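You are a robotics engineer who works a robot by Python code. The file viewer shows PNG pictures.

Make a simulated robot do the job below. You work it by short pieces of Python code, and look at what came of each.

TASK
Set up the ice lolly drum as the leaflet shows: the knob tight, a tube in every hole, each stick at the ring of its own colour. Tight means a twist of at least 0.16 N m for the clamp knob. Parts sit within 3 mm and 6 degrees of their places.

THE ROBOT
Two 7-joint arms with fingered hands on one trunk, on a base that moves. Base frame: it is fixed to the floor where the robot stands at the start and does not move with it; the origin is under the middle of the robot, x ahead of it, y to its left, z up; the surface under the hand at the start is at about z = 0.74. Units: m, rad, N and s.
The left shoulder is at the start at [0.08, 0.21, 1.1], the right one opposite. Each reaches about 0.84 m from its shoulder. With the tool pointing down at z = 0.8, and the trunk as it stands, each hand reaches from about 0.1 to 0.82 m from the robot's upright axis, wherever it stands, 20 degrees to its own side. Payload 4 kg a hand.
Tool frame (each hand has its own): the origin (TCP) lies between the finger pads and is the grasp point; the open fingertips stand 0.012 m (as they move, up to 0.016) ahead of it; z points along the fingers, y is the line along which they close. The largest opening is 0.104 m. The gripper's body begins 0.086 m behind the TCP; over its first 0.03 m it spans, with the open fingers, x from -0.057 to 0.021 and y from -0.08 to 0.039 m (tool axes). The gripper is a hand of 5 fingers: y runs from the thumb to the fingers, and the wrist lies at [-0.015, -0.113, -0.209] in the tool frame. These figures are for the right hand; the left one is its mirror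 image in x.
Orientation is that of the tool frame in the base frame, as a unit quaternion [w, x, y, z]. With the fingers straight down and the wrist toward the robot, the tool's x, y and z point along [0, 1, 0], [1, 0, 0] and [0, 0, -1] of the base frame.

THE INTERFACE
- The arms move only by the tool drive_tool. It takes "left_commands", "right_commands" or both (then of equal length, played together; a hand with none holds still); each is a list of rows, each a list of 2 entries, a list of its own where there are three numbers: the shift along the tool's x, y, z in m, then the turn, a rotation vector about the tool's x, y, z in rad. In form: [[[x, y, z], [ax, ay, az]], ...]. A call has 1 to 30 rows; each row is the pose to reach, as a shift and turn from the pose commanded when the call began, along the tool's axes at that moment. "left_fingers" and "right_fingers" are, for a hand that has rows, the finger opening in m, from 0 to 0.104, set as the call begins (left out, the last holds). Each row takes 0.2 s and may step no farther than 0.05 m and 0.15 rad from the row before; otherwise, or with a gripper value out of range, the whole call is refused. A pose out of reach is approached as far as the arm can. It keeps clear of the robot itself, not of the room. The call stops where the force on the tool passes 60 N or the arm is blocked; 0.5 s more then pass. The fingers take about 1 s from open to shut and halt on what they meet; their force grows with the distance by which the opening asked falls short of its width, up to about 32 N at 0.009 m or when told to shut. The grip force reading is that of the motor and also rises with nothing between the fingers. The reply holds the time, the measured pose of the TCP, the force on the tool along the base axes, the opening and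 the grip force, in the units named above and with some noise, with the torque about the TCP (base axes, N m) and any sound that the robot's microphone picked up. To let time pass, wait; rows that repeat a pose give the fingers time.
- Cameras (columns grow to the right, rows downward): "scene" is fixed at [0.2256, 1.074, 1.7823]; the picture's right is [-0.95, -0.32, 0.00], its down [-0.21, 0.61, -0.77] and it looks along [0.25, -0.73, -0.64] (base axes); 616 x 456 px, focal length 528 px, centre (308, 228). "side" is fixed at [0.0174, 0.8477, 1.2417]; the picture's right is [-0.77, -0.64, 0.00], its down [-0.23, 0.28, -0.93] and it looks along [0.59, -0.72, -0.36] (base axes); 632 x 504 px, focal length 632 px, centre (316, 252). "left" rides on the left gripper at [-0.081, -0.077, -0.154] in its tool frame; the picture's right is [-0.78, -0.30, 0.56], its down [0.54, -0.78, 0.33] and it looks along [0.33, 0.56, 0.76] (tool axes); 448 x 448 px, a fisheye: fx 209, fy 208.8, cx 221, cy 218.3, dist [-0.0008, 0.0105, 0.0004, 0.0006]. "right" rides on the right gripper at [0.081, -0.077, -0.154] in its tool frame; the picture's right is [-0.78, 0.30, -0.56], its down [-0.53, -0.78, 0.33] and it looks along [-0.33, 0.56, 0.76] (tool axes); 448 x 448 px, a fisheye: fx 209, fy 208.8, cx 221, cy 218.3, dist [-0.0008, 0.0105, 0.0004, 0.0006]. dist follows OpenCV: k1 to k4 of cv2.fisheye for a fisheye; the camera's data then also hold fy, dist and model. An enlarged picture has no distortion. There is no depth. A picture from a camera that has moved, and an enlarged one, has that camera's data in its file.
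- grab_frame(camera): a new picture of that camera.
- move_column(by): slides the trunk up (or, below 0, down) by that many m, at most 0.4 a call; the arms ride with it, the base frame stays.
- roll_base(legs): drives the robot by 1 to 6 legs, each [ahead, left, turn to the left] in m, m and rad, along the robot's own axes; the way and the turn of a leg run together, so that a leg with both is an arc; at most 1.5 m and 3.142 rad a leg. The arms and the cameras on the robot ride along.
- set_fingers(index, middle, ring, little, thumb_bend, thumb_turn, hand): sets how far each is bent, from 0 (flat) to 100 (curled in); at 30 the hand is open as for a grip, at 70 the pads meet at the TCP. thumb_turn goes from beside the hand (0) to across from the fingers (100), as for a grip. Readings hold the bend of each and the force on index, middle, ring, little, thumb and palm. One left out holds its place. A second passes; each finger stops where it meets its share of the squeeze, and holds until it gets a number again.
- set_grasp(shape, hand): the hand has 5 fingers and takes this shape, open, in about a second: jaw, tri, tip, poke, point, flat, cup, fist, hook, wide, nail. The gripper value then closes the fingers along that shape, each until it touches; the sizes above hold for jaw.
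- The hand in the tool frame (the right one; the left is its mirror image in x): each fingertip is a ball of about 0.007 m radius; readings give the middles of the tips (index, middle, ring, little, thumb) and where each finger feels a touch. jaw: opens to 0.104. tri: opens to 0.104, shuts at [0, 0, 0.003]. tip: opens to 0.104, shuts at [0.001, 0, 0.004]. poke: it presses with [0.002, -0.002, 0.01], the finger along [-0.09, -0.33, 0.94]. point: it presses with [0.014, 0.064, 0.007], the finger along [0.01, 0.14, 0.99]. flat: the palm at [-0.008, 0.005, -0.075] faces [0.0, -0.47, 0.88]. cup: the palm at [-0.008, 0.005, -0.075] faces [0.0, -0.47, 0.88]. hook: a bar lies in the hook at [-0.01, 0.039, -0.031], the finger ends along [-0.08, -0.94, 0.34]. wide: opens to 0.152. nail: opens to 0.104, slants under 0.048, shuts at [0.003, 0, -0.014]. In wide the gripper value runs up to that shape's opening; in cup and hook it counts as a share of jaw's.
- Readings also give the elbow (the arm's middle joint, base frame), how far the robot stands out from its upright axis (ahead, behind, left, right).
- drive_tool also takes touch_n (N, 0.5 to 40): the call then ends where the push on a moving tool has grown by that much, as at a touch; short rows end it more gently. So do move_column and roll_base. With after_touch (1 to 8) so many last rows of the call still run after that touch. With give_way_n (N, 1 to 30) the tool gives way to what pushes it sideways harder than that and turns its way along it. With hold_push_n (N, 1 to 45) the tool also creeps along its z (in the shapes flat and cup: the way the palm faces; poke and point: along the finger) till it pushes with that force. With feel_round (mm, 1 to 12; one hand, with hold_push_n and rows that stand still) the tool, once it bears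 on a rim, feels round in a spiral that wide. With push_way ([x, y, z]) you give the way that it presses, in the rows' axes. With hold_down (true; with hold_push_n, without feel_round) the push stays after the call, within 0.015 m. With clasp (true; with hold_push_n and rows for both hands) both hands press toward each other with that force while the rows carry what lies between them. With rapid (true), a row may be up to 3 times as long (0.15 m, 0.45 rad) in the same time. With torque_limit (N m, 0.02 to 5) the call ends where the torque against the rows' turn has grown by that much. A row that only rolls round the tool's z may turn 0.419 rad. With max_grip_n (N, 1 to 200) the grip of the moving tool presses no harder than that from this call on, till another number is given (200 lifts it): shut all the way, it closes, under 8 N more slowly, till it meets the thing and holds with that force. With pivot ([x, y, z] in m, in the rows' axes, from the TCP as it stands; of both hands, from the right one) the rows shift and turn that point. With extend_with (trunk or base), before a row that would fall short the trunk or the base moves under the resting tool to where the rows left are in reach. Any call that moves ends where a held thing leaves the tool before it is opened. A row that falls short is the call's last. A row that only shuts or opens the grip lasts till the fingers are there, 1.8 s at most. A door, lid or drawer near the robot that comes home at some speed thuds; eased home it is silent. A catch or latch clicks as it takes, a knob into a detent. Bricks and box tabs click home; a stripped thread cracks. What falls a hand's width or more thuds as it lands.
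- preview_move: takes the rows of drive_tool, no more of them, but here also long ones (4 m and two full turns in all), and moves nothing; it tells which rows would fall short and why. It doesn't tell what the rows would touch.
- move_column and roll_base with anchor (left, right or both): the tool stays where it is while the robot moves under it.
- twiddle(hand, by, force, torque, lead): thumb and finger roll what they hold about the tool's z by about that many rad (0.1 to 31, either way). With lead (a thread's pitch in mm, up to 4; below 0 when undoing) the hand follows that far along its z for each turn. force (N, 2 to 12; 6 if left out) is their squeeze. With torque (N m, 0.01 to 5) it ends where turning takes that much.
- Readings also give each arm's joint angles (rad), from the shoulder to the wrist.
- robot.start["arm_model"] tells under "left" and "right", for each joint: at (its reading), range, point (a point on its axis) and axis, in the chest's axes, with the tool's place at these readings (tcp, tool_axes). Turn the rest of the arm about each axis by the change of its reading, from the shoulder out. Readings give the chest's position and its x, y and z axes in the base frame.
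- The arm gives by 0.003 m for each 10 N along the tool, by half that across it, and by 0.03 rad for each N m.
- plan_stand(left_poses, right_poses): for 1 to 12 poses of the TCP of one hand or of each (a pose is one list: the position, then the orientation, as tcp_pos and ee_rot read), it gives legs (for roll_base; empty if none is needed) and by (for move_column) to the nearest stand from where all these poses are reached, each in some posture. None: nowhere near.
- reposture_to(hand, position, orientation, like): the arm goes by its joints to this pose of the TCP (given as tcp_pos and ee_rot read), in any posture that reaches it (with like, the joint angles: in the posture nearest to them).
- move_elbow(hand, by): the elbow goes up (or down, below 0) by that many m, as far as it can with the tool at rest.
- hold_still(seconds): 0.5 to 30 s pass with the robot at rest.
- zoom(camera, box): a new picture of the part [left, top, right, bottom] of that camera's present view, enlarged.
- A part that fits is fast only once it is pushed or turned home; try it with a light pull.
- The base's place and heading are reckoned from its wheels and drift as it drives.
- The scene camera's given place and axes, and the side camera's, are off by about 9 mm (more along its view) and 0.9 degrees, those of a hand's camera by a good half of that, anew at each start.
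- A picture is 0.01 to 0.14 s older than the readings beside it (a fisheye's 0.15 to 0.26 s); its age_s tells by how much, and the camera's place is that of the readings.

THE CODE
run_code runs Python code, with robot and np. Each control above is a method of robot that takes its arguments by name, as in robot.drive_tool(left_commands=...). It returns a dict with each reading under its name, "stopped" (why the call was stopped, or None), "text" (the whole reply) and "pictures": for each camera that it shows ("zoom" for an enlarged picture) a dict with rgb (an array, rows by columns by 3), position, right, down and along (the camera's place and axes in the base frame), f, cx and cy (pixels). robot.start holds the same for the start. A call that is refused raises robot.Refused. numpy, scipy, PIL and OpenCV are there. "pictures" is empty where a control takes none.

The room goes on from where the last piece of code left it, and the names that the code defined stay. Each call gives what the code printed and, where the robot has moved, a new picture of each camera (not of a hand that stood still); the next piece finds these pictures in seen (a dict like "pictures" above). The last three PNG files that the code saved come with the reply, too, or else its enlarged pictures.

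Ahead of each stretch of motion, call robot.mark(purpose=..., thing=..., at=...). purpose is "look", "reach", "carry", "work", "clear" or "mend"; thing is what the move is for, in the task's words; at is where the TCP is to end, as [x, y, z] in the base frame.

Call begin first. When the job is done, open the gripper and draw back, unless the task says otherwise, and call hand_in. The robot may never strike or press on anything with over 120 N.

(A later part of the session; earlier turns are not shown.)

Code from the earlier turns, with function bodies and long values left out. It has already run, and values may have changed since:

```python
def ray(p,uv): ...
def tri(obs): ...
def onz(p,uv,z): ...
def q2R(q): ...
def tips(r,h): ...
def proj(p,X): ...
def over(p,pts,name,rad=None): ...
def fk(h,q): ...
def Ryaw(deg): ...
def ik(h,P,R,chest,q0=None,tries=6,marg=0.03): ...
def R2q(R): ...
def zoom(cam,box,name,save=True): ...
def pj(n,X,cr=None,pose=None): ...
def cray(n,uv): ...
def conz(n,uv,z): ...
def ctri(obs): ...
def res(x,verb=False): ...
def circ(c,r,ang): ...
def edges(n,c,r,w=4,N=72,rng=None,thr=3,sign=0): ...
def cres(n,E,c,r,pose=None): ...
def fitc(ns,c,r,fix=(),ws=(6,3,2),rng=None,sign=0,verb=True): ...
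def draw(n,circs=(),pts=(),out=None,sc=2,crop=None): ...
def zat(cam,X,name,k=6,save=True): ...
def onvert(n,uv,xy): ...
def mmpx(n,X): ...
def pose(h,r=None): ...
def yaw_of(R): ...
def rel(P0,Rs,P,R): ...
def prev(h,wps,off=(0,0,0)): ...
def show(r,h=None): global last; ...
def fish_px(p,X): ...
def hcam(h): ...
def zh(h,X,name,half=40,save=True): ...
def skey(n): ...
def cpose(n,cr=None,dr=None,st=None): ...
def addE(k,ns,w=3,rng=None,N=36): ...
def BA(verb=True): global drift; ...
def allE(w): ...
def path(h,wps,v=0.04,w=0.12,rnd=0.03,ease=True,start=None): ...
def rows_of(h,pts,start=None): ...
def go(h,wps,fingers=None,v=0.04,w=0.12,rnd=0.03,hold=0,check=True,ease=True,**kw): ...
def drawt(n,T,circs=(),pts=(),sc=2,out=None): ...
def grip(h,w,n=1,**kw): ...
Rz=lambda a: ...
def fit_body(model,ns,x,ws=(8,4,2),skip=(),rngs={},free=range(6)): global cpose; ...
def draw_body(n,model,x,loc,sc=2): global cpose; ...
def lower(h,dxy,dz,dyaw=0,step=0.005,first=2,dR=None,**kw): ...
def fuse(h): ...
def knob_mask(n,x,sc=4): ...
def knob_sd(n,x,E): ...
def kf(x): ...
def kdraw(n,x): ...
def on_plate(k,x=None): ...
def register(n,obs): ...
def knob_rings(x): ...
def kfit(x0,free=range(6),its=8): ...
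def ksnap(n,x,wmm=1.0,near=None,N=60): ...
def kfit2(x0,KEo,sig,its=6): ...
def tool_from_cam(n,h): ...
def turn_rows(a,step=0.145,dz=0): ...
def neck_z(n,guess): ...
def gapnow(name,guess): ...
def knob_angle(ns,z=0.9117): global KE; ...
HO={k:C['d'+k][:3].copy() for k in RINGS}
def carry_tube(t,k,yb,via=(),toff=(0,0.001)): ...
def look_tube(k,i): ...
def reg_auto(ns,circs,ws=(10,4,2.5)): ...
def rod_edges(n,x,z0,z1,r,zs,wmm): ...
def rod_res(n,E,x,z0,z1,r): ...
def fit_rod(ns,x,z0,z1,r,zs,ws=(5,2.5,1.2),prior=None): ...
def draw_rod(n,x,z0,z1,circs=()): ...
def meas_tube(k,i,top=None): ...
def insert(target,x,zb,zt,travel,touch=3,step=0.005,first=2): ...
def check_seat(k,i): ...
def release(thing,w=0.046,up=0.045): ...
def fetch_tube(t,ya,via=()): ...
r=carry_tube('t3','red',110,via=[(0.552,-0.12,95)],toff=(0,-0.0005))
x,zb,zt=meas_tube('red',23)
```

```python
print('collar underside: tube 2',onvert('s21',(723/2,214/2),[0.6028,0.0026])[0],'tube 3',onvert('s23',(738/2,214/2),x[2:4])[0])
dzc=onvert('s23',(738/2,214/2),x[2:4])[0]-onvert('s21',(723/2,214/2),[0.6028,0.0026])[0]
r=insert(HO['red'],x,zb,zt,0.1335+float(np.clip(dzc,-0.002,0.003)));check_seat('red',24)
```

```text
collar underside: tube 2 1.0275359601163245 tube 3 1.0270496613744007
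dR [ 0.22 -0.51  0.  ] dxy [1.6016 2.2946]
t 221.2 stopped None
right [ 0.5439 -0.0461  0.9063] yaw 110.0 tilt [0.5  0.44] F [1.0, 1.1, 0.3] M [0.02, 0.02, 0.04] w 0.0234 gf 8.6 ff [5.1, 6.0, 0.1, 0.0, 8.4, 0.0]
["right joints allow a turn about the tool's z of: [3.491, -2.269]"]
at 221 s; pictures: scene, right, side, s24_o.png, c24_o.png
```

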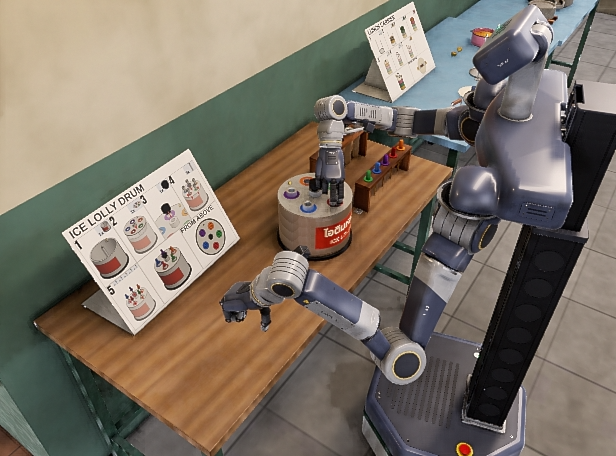

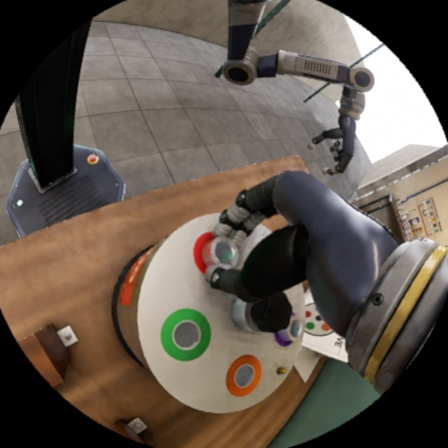

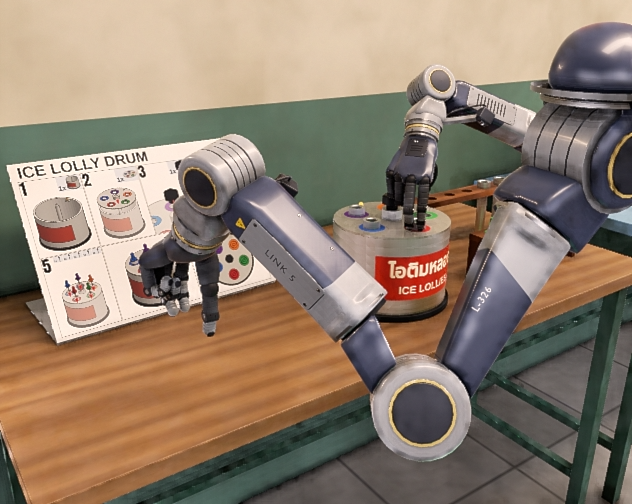

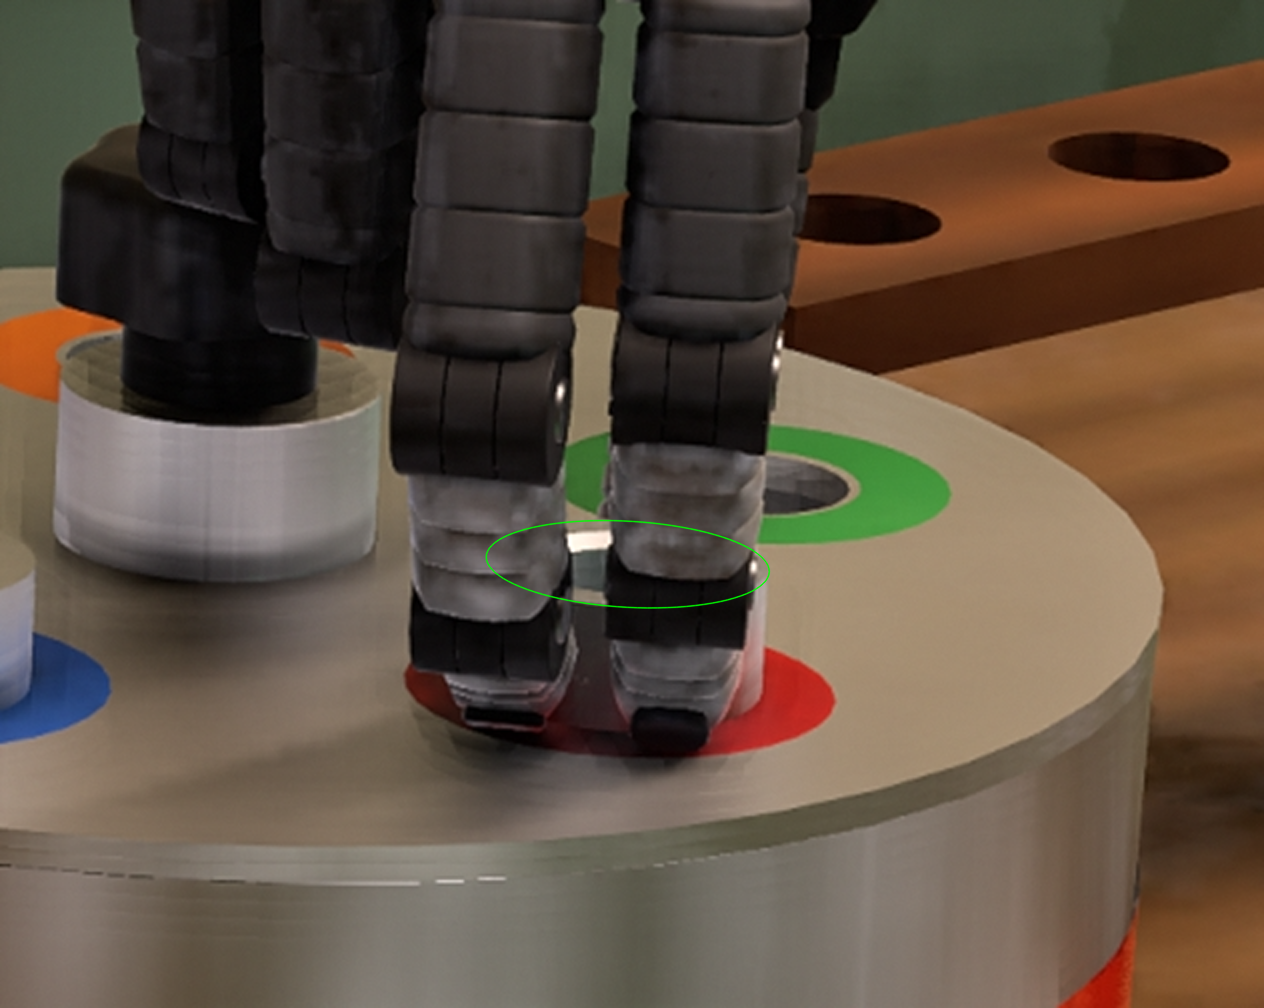

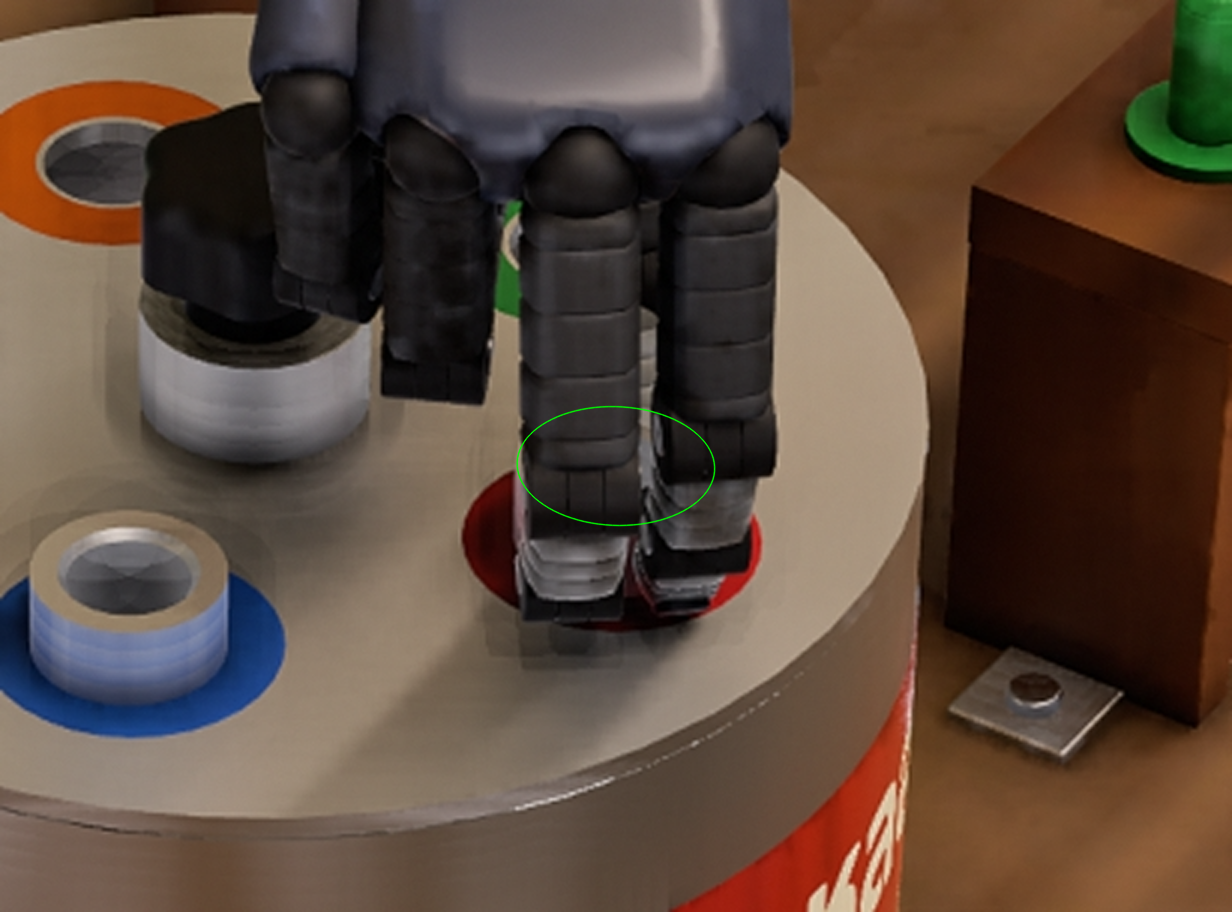

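```python
def release(thing,w=0.044,up=0.045,ease=0.0025):
    P,R=pose('right');robot.mark(purpose='clear',thing=thing,at=[float(P[0]),float(P[1]),float(P[2]+up)])
    rows=[[[0,0,-ease*s],[0,0,0]] for s in (0.12,0.3,0.6,1.0)]
    r=show(robot.drive_tool(right_commands=rows,right_fingers=w),'right');assert r['right_gripper_width']>w-0.008;return r
release('tube in the red hole');r=fetch_tube('t4',10)
```

```text
t 223.2 stopped None
right [ 0.5447 -0.0461  0.9089] yaw 110.0 tilt [0.5  0.44] F [0.3, -0.5, 0.2] M [-0.02, -0.02, 0.01] w 0.0437 gf 0.0 ff [0.0, 0.0, 0.0, 0.0, 0.1, 0.0]
["right joints allow a turn about the tool's z of: [3.665, -2.269]"]
t 227.8 stopped None
right [ 0.6223 -0.4636  0.9071] yaw 10.1 tilt [-0.12 -0.5 ] F [0.0, -0.3, 0.3] M [-0.02, -0.04, 0.02] w 0.0437 gf 0.1 ff [0.1, 0.0, 0.1, 0.0, 0.0, 0.0]
["right joints allow a turn about the tool's z of: [3.142, -1.571]"]
[0.2449, -0.4749, 0.9821]
tcp [ 0.6223 -0.4636  0.9071] by camera [ 0.622  -0.464   0.9066]
t 229.0 stopped None
right [ 0.6232 -0.4684  0.8798] yaw 10.3 tilt [0.07 0.09] F [0.0, -0.4, 0.7] M [-0.02, -0.03, -0.02] w 0.0437 gf 0.0 ff [0.0, 0.0, 0.0, 0.0, 0.0, 0.0]
["right joints allow a turn about the tool's z of: [3.316, -1.571]"]
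t 230.5 stopped None
right [ 0.6231 -0.4685  0.88  ] yaw 10.1 tilt [0.23 0.1 ] F [0.0, 0.5, -1.1] M [0.03, 0.01, 0.04] w 0.0202 gf 8.1 ff [5.2, 3.6, 0.0, 0.0, 8.7, 0.0]
["right joints allow a turn about the tool's z of: [3.316, -1.571]"]
[[0.0093, 0.0174, 0.0052], [-0.009, 0.0176, 0.0042]] [0.0, -0.0209, 0.0033]
[[0.007, 0.0133, 0.0052], [-0.006, 0.013, 0.0034], None, None, [0.0013, -0.0145, 0.003]]
at 230 s; pictures: scene, right, side, rgt4_o.png, sgt4_o.png
```

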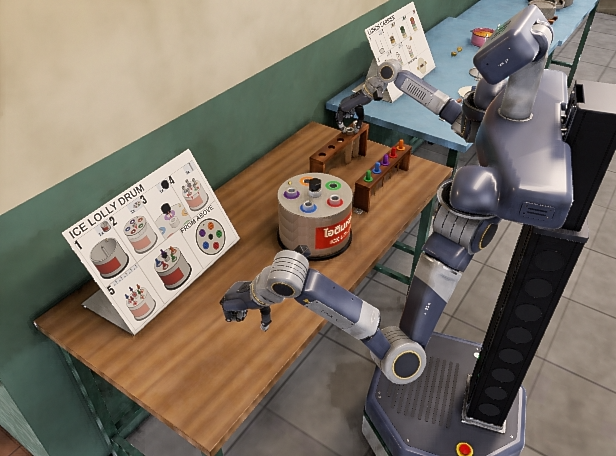

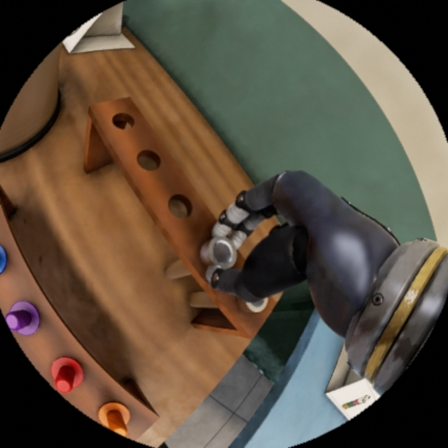

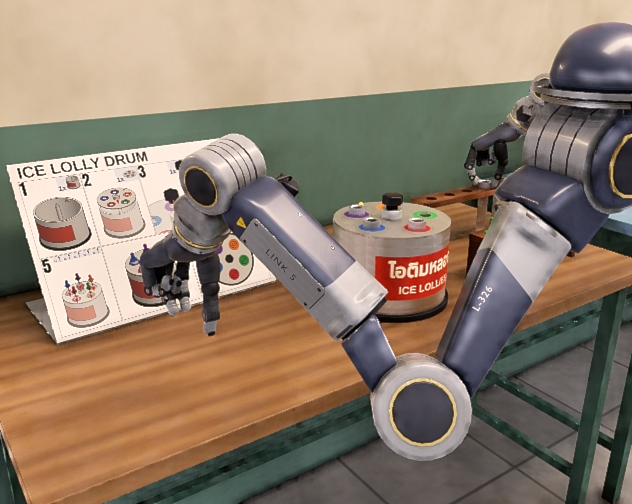

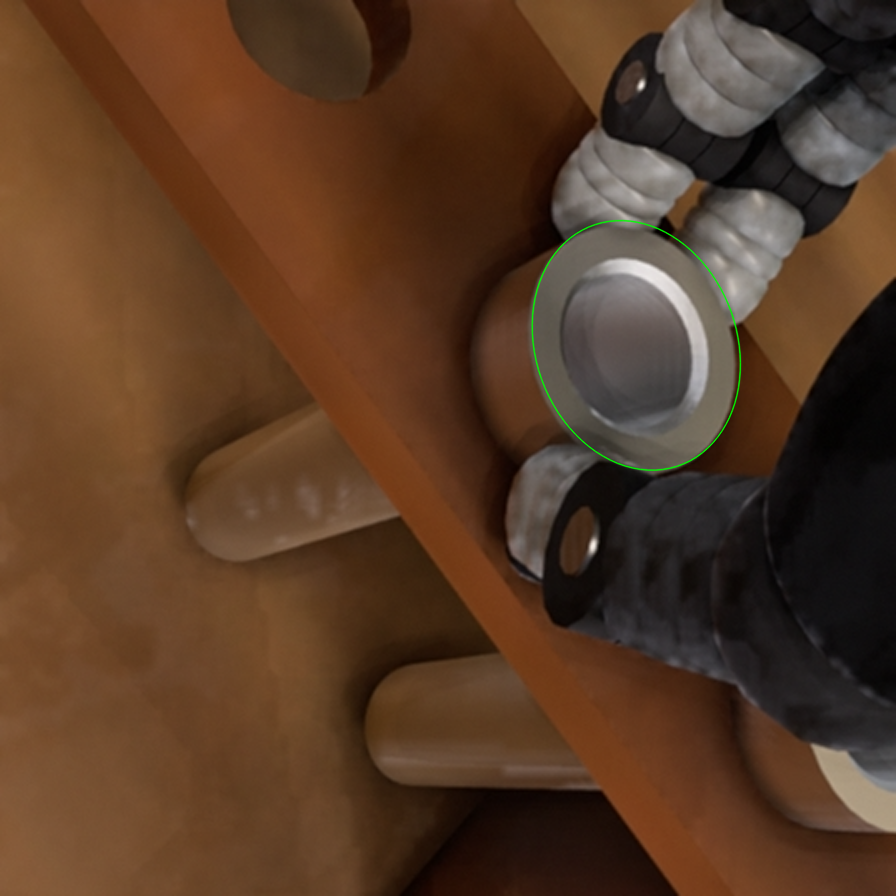

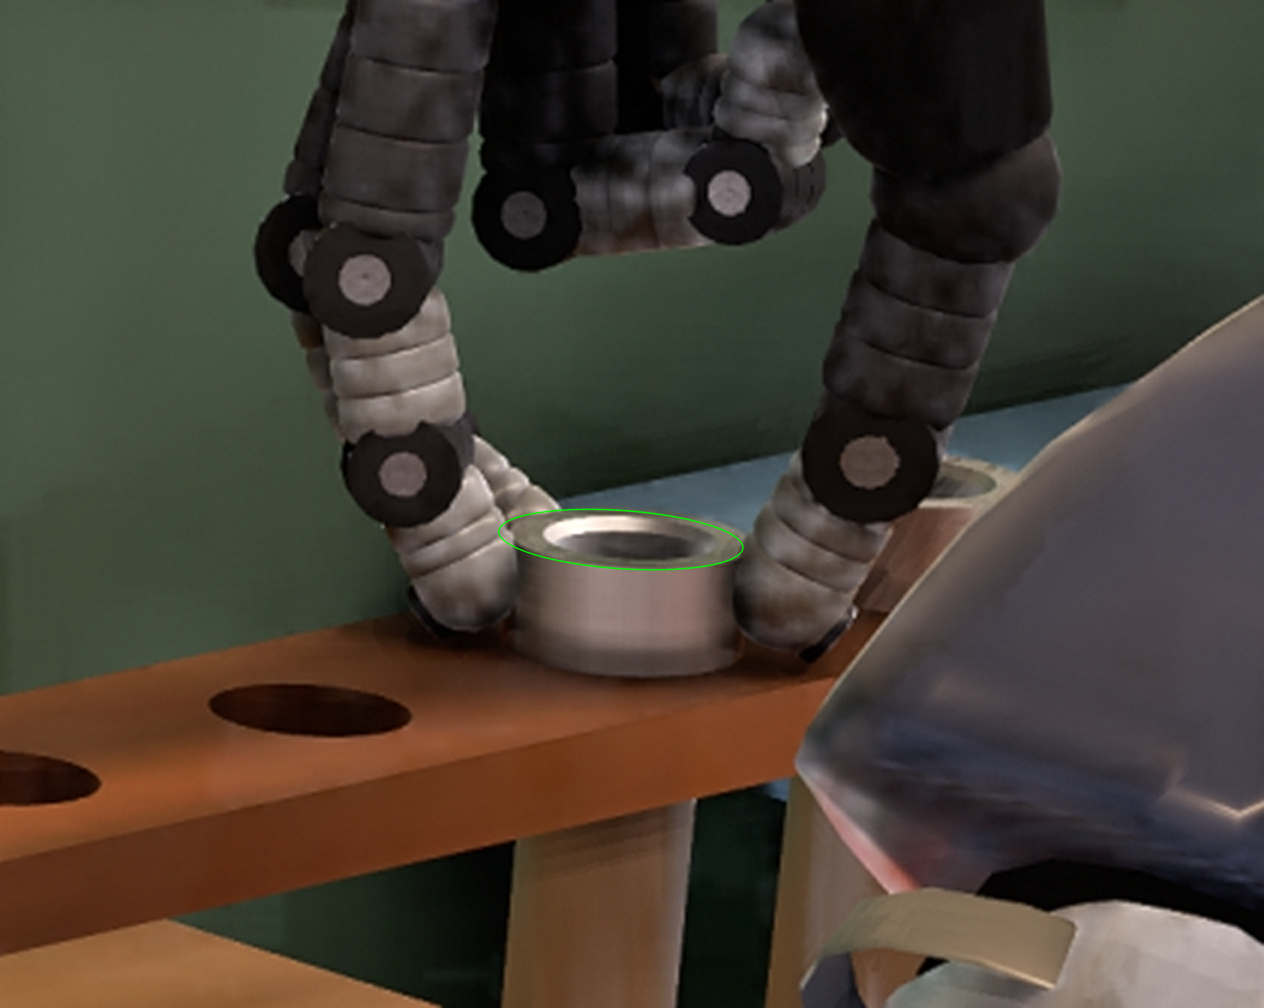

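```python
r=carry_tube('t4','orange',45,toff=(0.0005,0));look_tube('orange',25)
x,zb,zt=meas_tube('orange',25)
```

```text
t 234.6 stopped None
right [ 0.6494 -0.1146  1.0426] yaw 45.0 tilt [-0.02  0.26] F [0.2, 0.7, -0.7] M [0.0, -0.02, 0.0] w 0.0198 gf 11.5 ff [6.9, 4.9, 0.1, 0.0, 11.7, 0.0]
["right joints allow a turn about the tool's z of: [1.745, -1.571]"]
[0.428, -0.4072, 1.0862] [[0.0074, 0.0132, 0.0035], [-0.0064, 0.0119, 0.0035], None, None, [0.0005, -0.0159, 0.0024]]
station [ 1.3  0.1 -1.9 -9.1  0.4  2.2] med 0.29 292
rod bottom [ 0.6508 -0.1194] top [ 0.6481 -0.1147] r 0.0108 {'s25': (40, 0.7), 'c25': (52, 0.75), 'r25': (48, 0.92)}
hole [ 0.649  -0.1155  0.8943] tip off [ 1.8691 -3.9083] top off [-0.819   0.7779]
at 235 s; pictures: scene, right, side, s25_o.png, c25_o.png, r25_o.png
```

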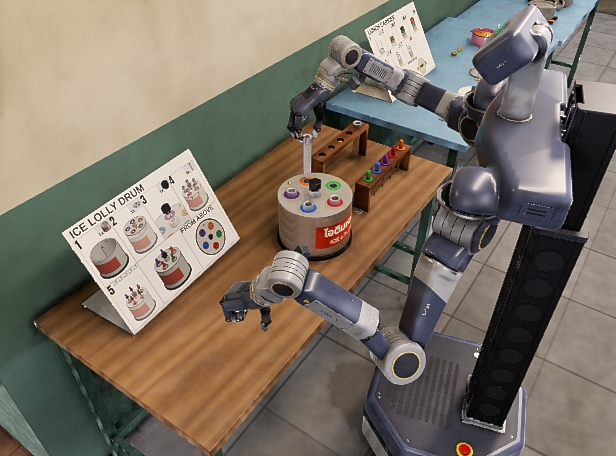

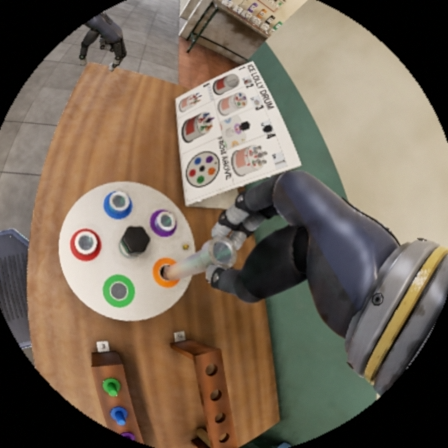

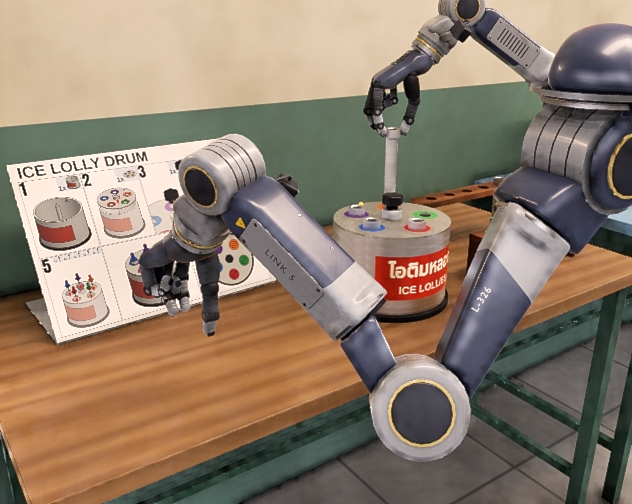

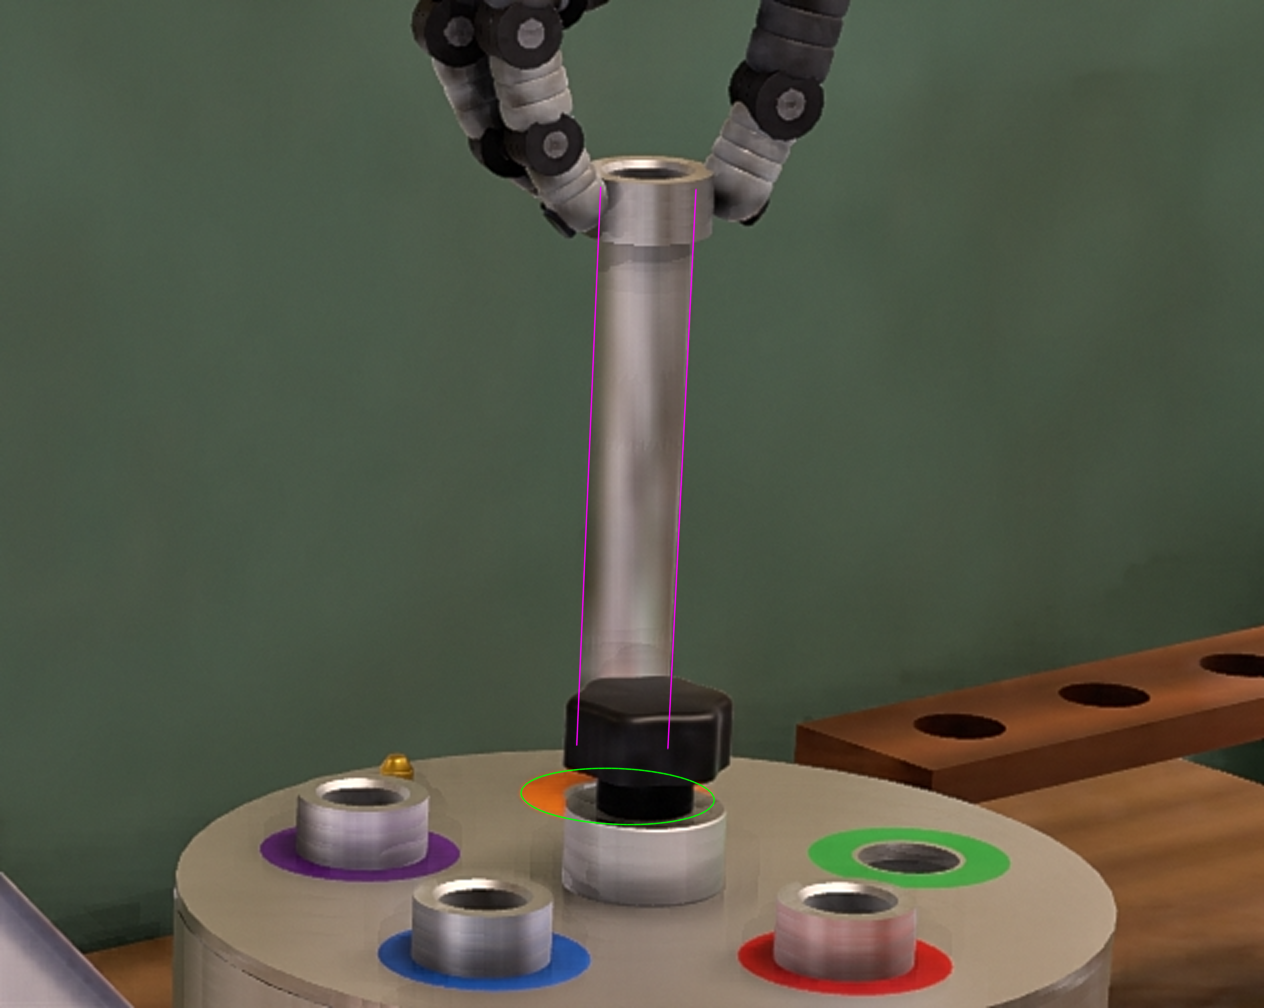

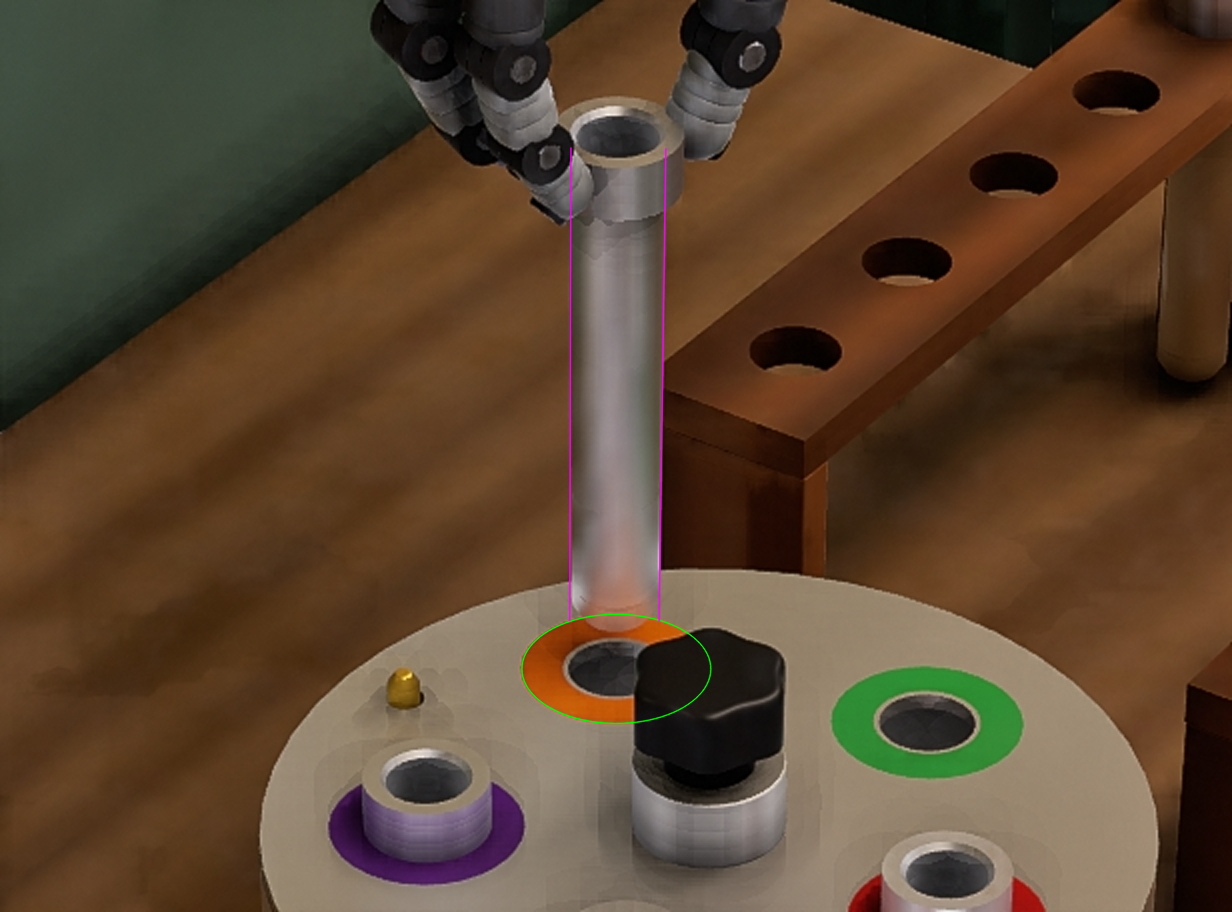

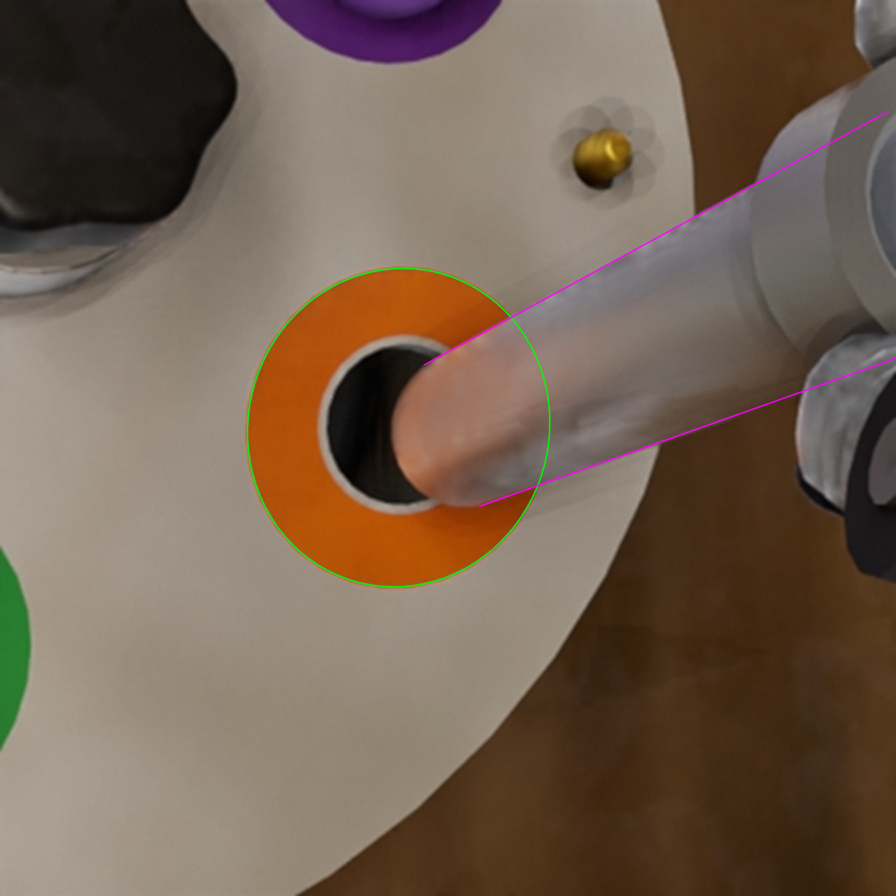

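```python
zc=onvert('s25',(711/2,236/2),x[2:4])[0];print('collar underside',zc)
r=insert(HO['orange'],x,zb,zt,float(np.clip(zc-1.0270+0.1332,0.131,0.138)));check_seat('orange',26)
```

```text
collar underside 1.0281434807523393
dR [ 2.01  1.15 -0.  ] dxy [ 0.8993 -0.9178]
t 240.9 stopped None
right [ 0.6507 -0.1163  0.9071] yaw 44.9 tilt [-0.91  1.99] F [-0.4, 0.2, -0.4] M [0.0, 0.0, 0.03] w 0.0198 gf 11.2 ff [8.2, 4.7, 0.0, 0.0, 11.5, 0.0]
["right joints allow a turn about the tool's z of: [3.316, -2.618]"]
at 241 s; pictures: scene, right, side, s26_o.png, c26_o.png
```

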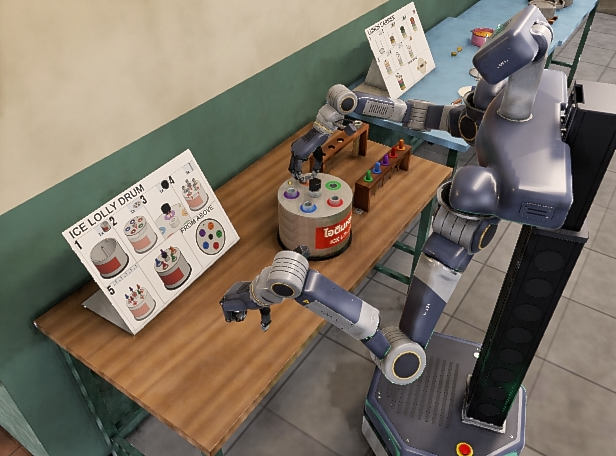

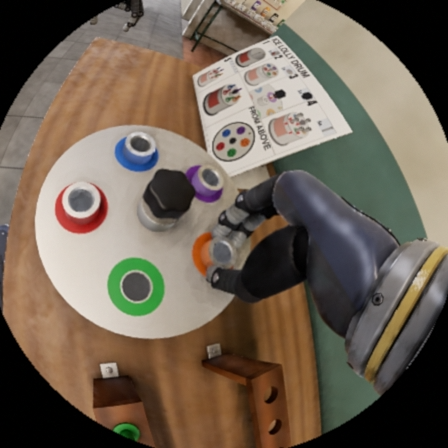

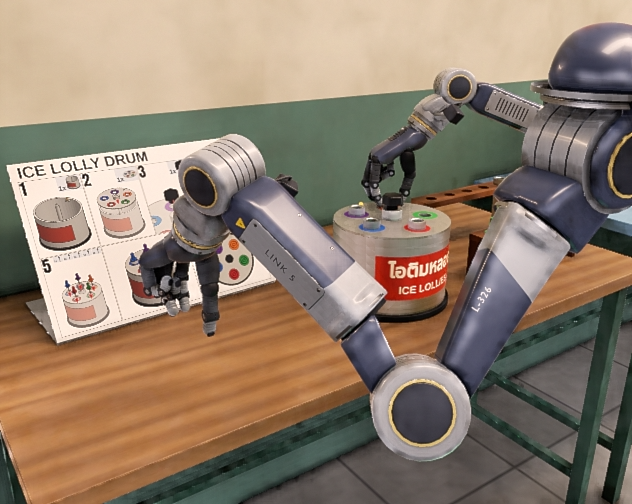

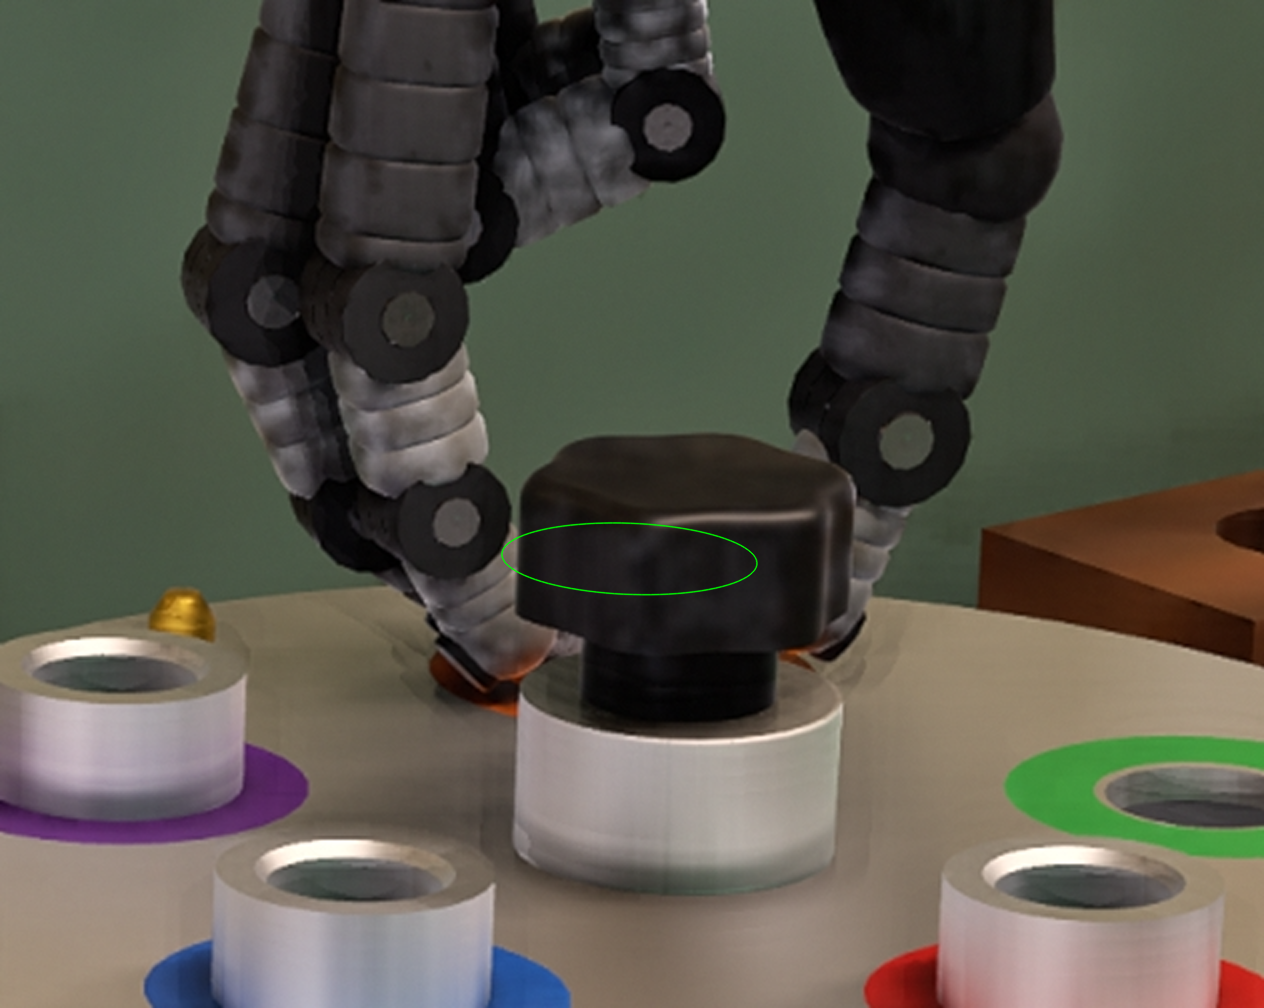

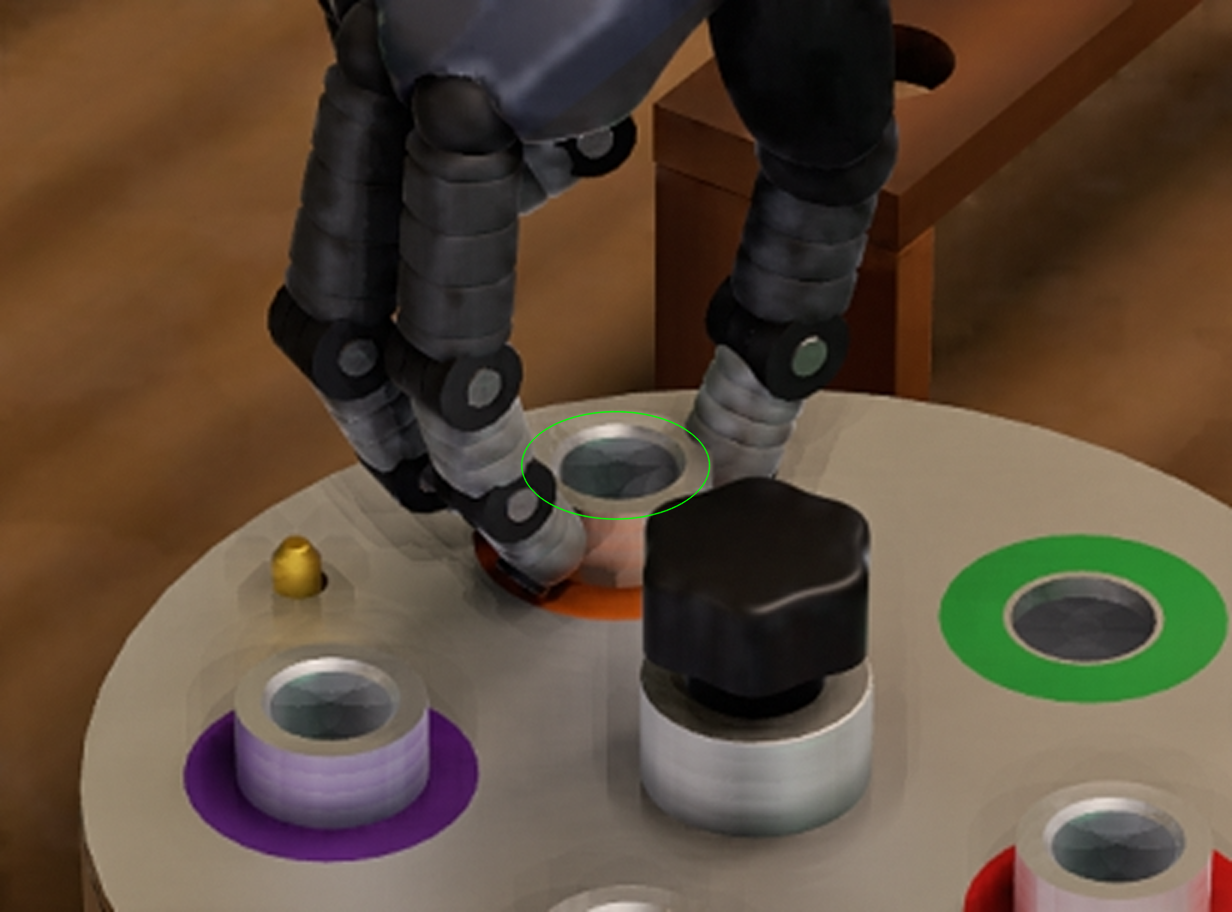

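```python
release('tube in the orange hole');r=fetch_tube('t5',10)
```

```text
t 243.0 stopped None
right [ 0.649  -0.1145  0.9096] yaw 44.9 tilt [-0.91  1.99] F [0.9, -0.2, 0.4] M [-0.01, -0.02, 0.01] w 0.0431 gf 0.0 ff [0.0, 0.0, 0.0, 0.0, 0.1, 0.0]
["right joints allow a turn about the tool's z of: [3.316, -2.443]"]
t 247.0 stopped None
right [ 0.6098 -0.5213  0.9042] yaw 10.1 tilt [-0.67  0.27] F [0.3, -0.4, -0.7] M [0.0, 0.03, 0.01] w 0.0428 gf 0.1 ff [0.1, 0.0, 0.0, 0.1, 0.0, 0.0]
["right joints allow a turn about the tool's z of: [3.142, -1.396]"]
[0.2373, -0.4834, 0.9929]
tcp [ 0.6098 -0.5213  0.9042] by camera [ 0.6092 -0.5195  0.9034]
t 248.5 stopped None
right [ 0.6062 -0.5182  0.8795] yaw 9.7 tilt [ 0.26 -0.22] F [0.4, 0.8, 0.0] M [0.02, -0.02, 0.0] w 0.0428 gf 0.0 ff [0.1, 0.1, 0.1, 0.1, 0.0, 0.0]
["right joints allow a turn about the tool's z of: [3.142, -1.396]"]
t 250.4 stopped None
right [ 0.6063 -0.5186  0.8777] yaw 9.7 tilt [ 0.26 -0.22] F [2.0, 1.6, 0.2] M [-0.01, -0.01, 0.0] w 0.0213 gf 12.3 ff [7.5, 6.3, 0.0, 0.0, 10.5, 0.0]
["right joints allow a turn about the tool's z of: [3.142, -1.396]"]
[[0.0091, 0.0166, 0.0038], [-0.0087, 0.0179, 0.004]] [0.0001, -0.0211, 0.0023]
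[[0.0074, 0.012, 0.0036], [-0.0073, 0.0128, 0.0043], None, None, [0.0, -0.0149, 0.003]]
at 250 s; pictures: scene, right, side, rgt5_o.png, sgt5_o.png
```

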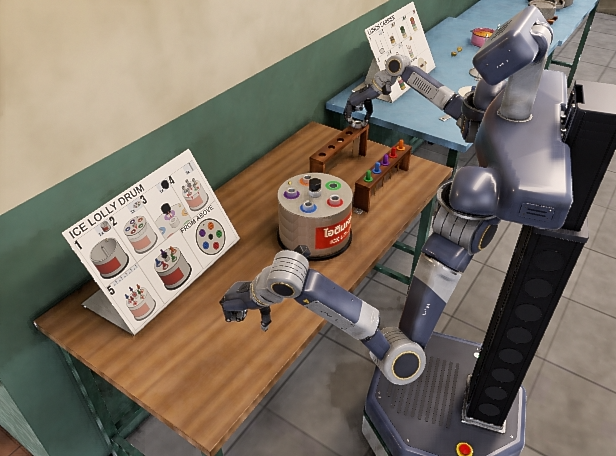

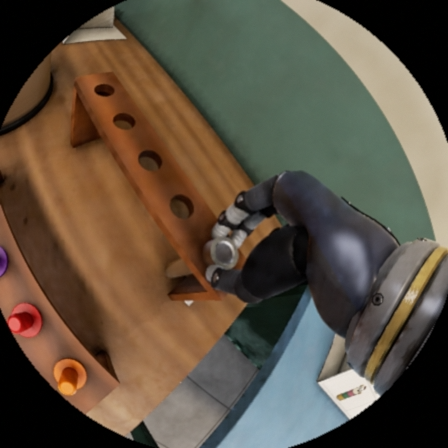

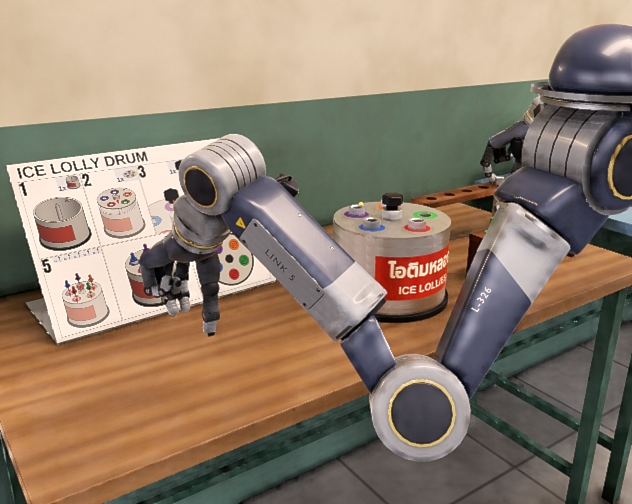

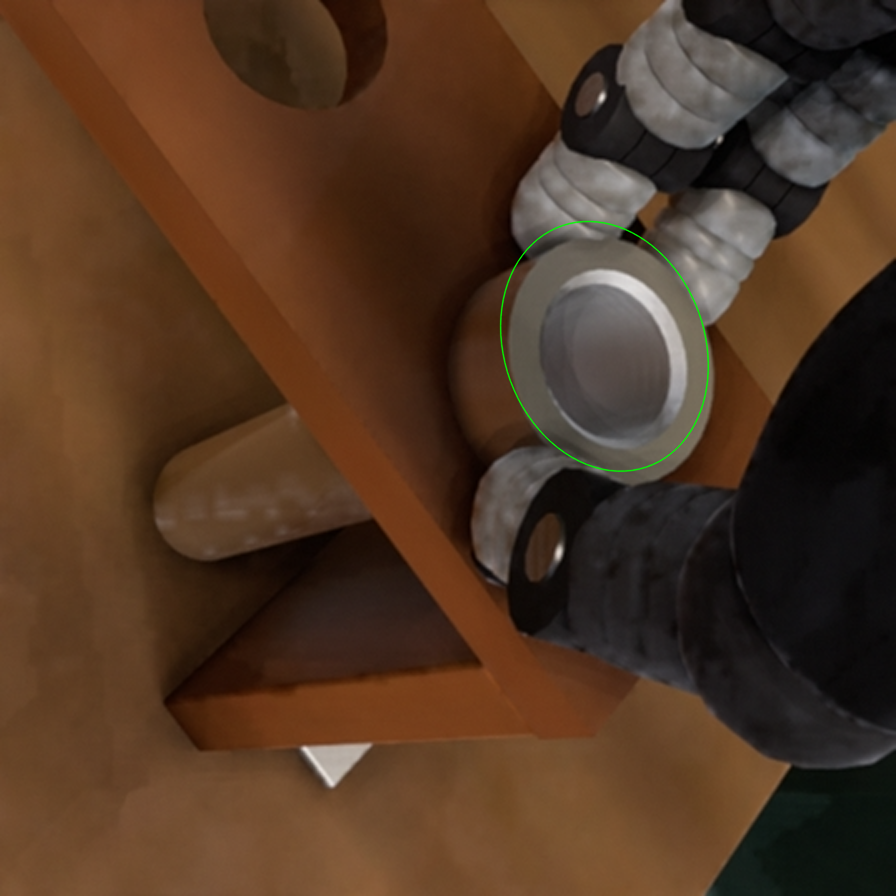

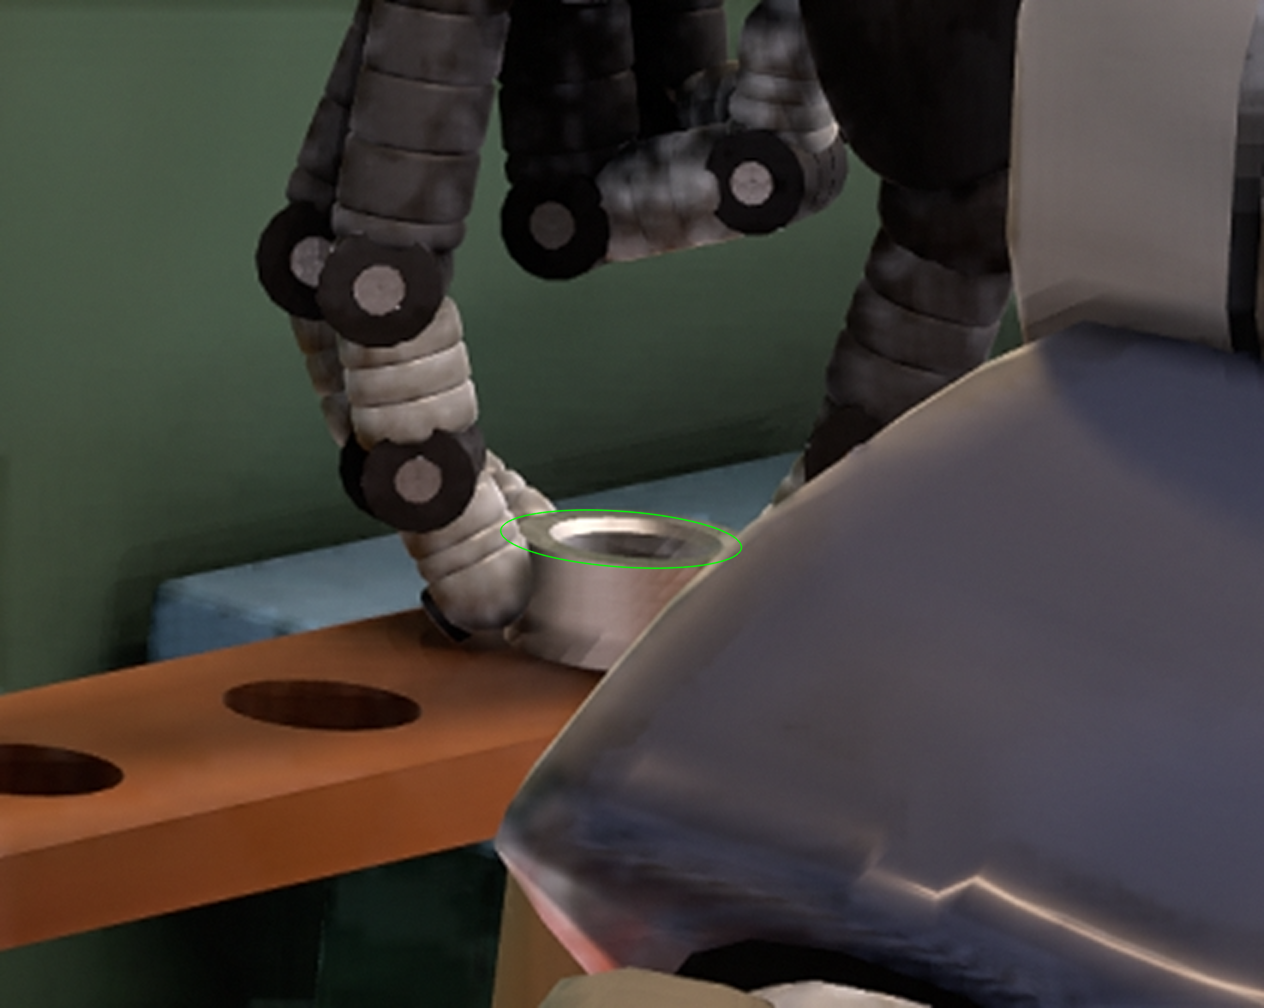

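```python
r=carry_tube('t5','green',10,toff=(0,-0.001));look_tube('green',27)
x,zb,zt=meas_tube('green',27)
```

```text
t 255.3 stopped None
right [ 0.5711 -0.1175  1.0431] yaw 10.3 tilt [0.15 0.18] F [0.6, -0.3, 0.4] M [-0.02, 0.06, -0.01] w 0.0216 gf 11.7 ff [6.9, 5.5, 0.0, 0.0, 11.0, 0.0]
["right joints allow a turn about the tool's z of: [0.698, -2.443]"]
[0.407, -0.4323, 1.14] [[0.0073, 0.0114, 0.0037], [-0.0069, 0.0125, 0.0045], None, None, [-0.0008, -0.0158, 0.0027]]
station [ 0.2  0.  -2.1  1.5 -0.1 -1.3] med 0.27 304
rod bottom [ 0.5703 -0.1168] top [ 0.5699 -0.1185] r 0.0106 {'s27': (43, 0.21), 'c27': (52, 0.73), 'r27': (48, 0.81)}
hole [ 0.5715 -0.1192  0.8943] tip off [-1.2152  2.3218] top off [-1.5403  0.6302]
at 255 s; pictures: scene, right, side, s27_o.png, c27_o.png, r27_o.png
```

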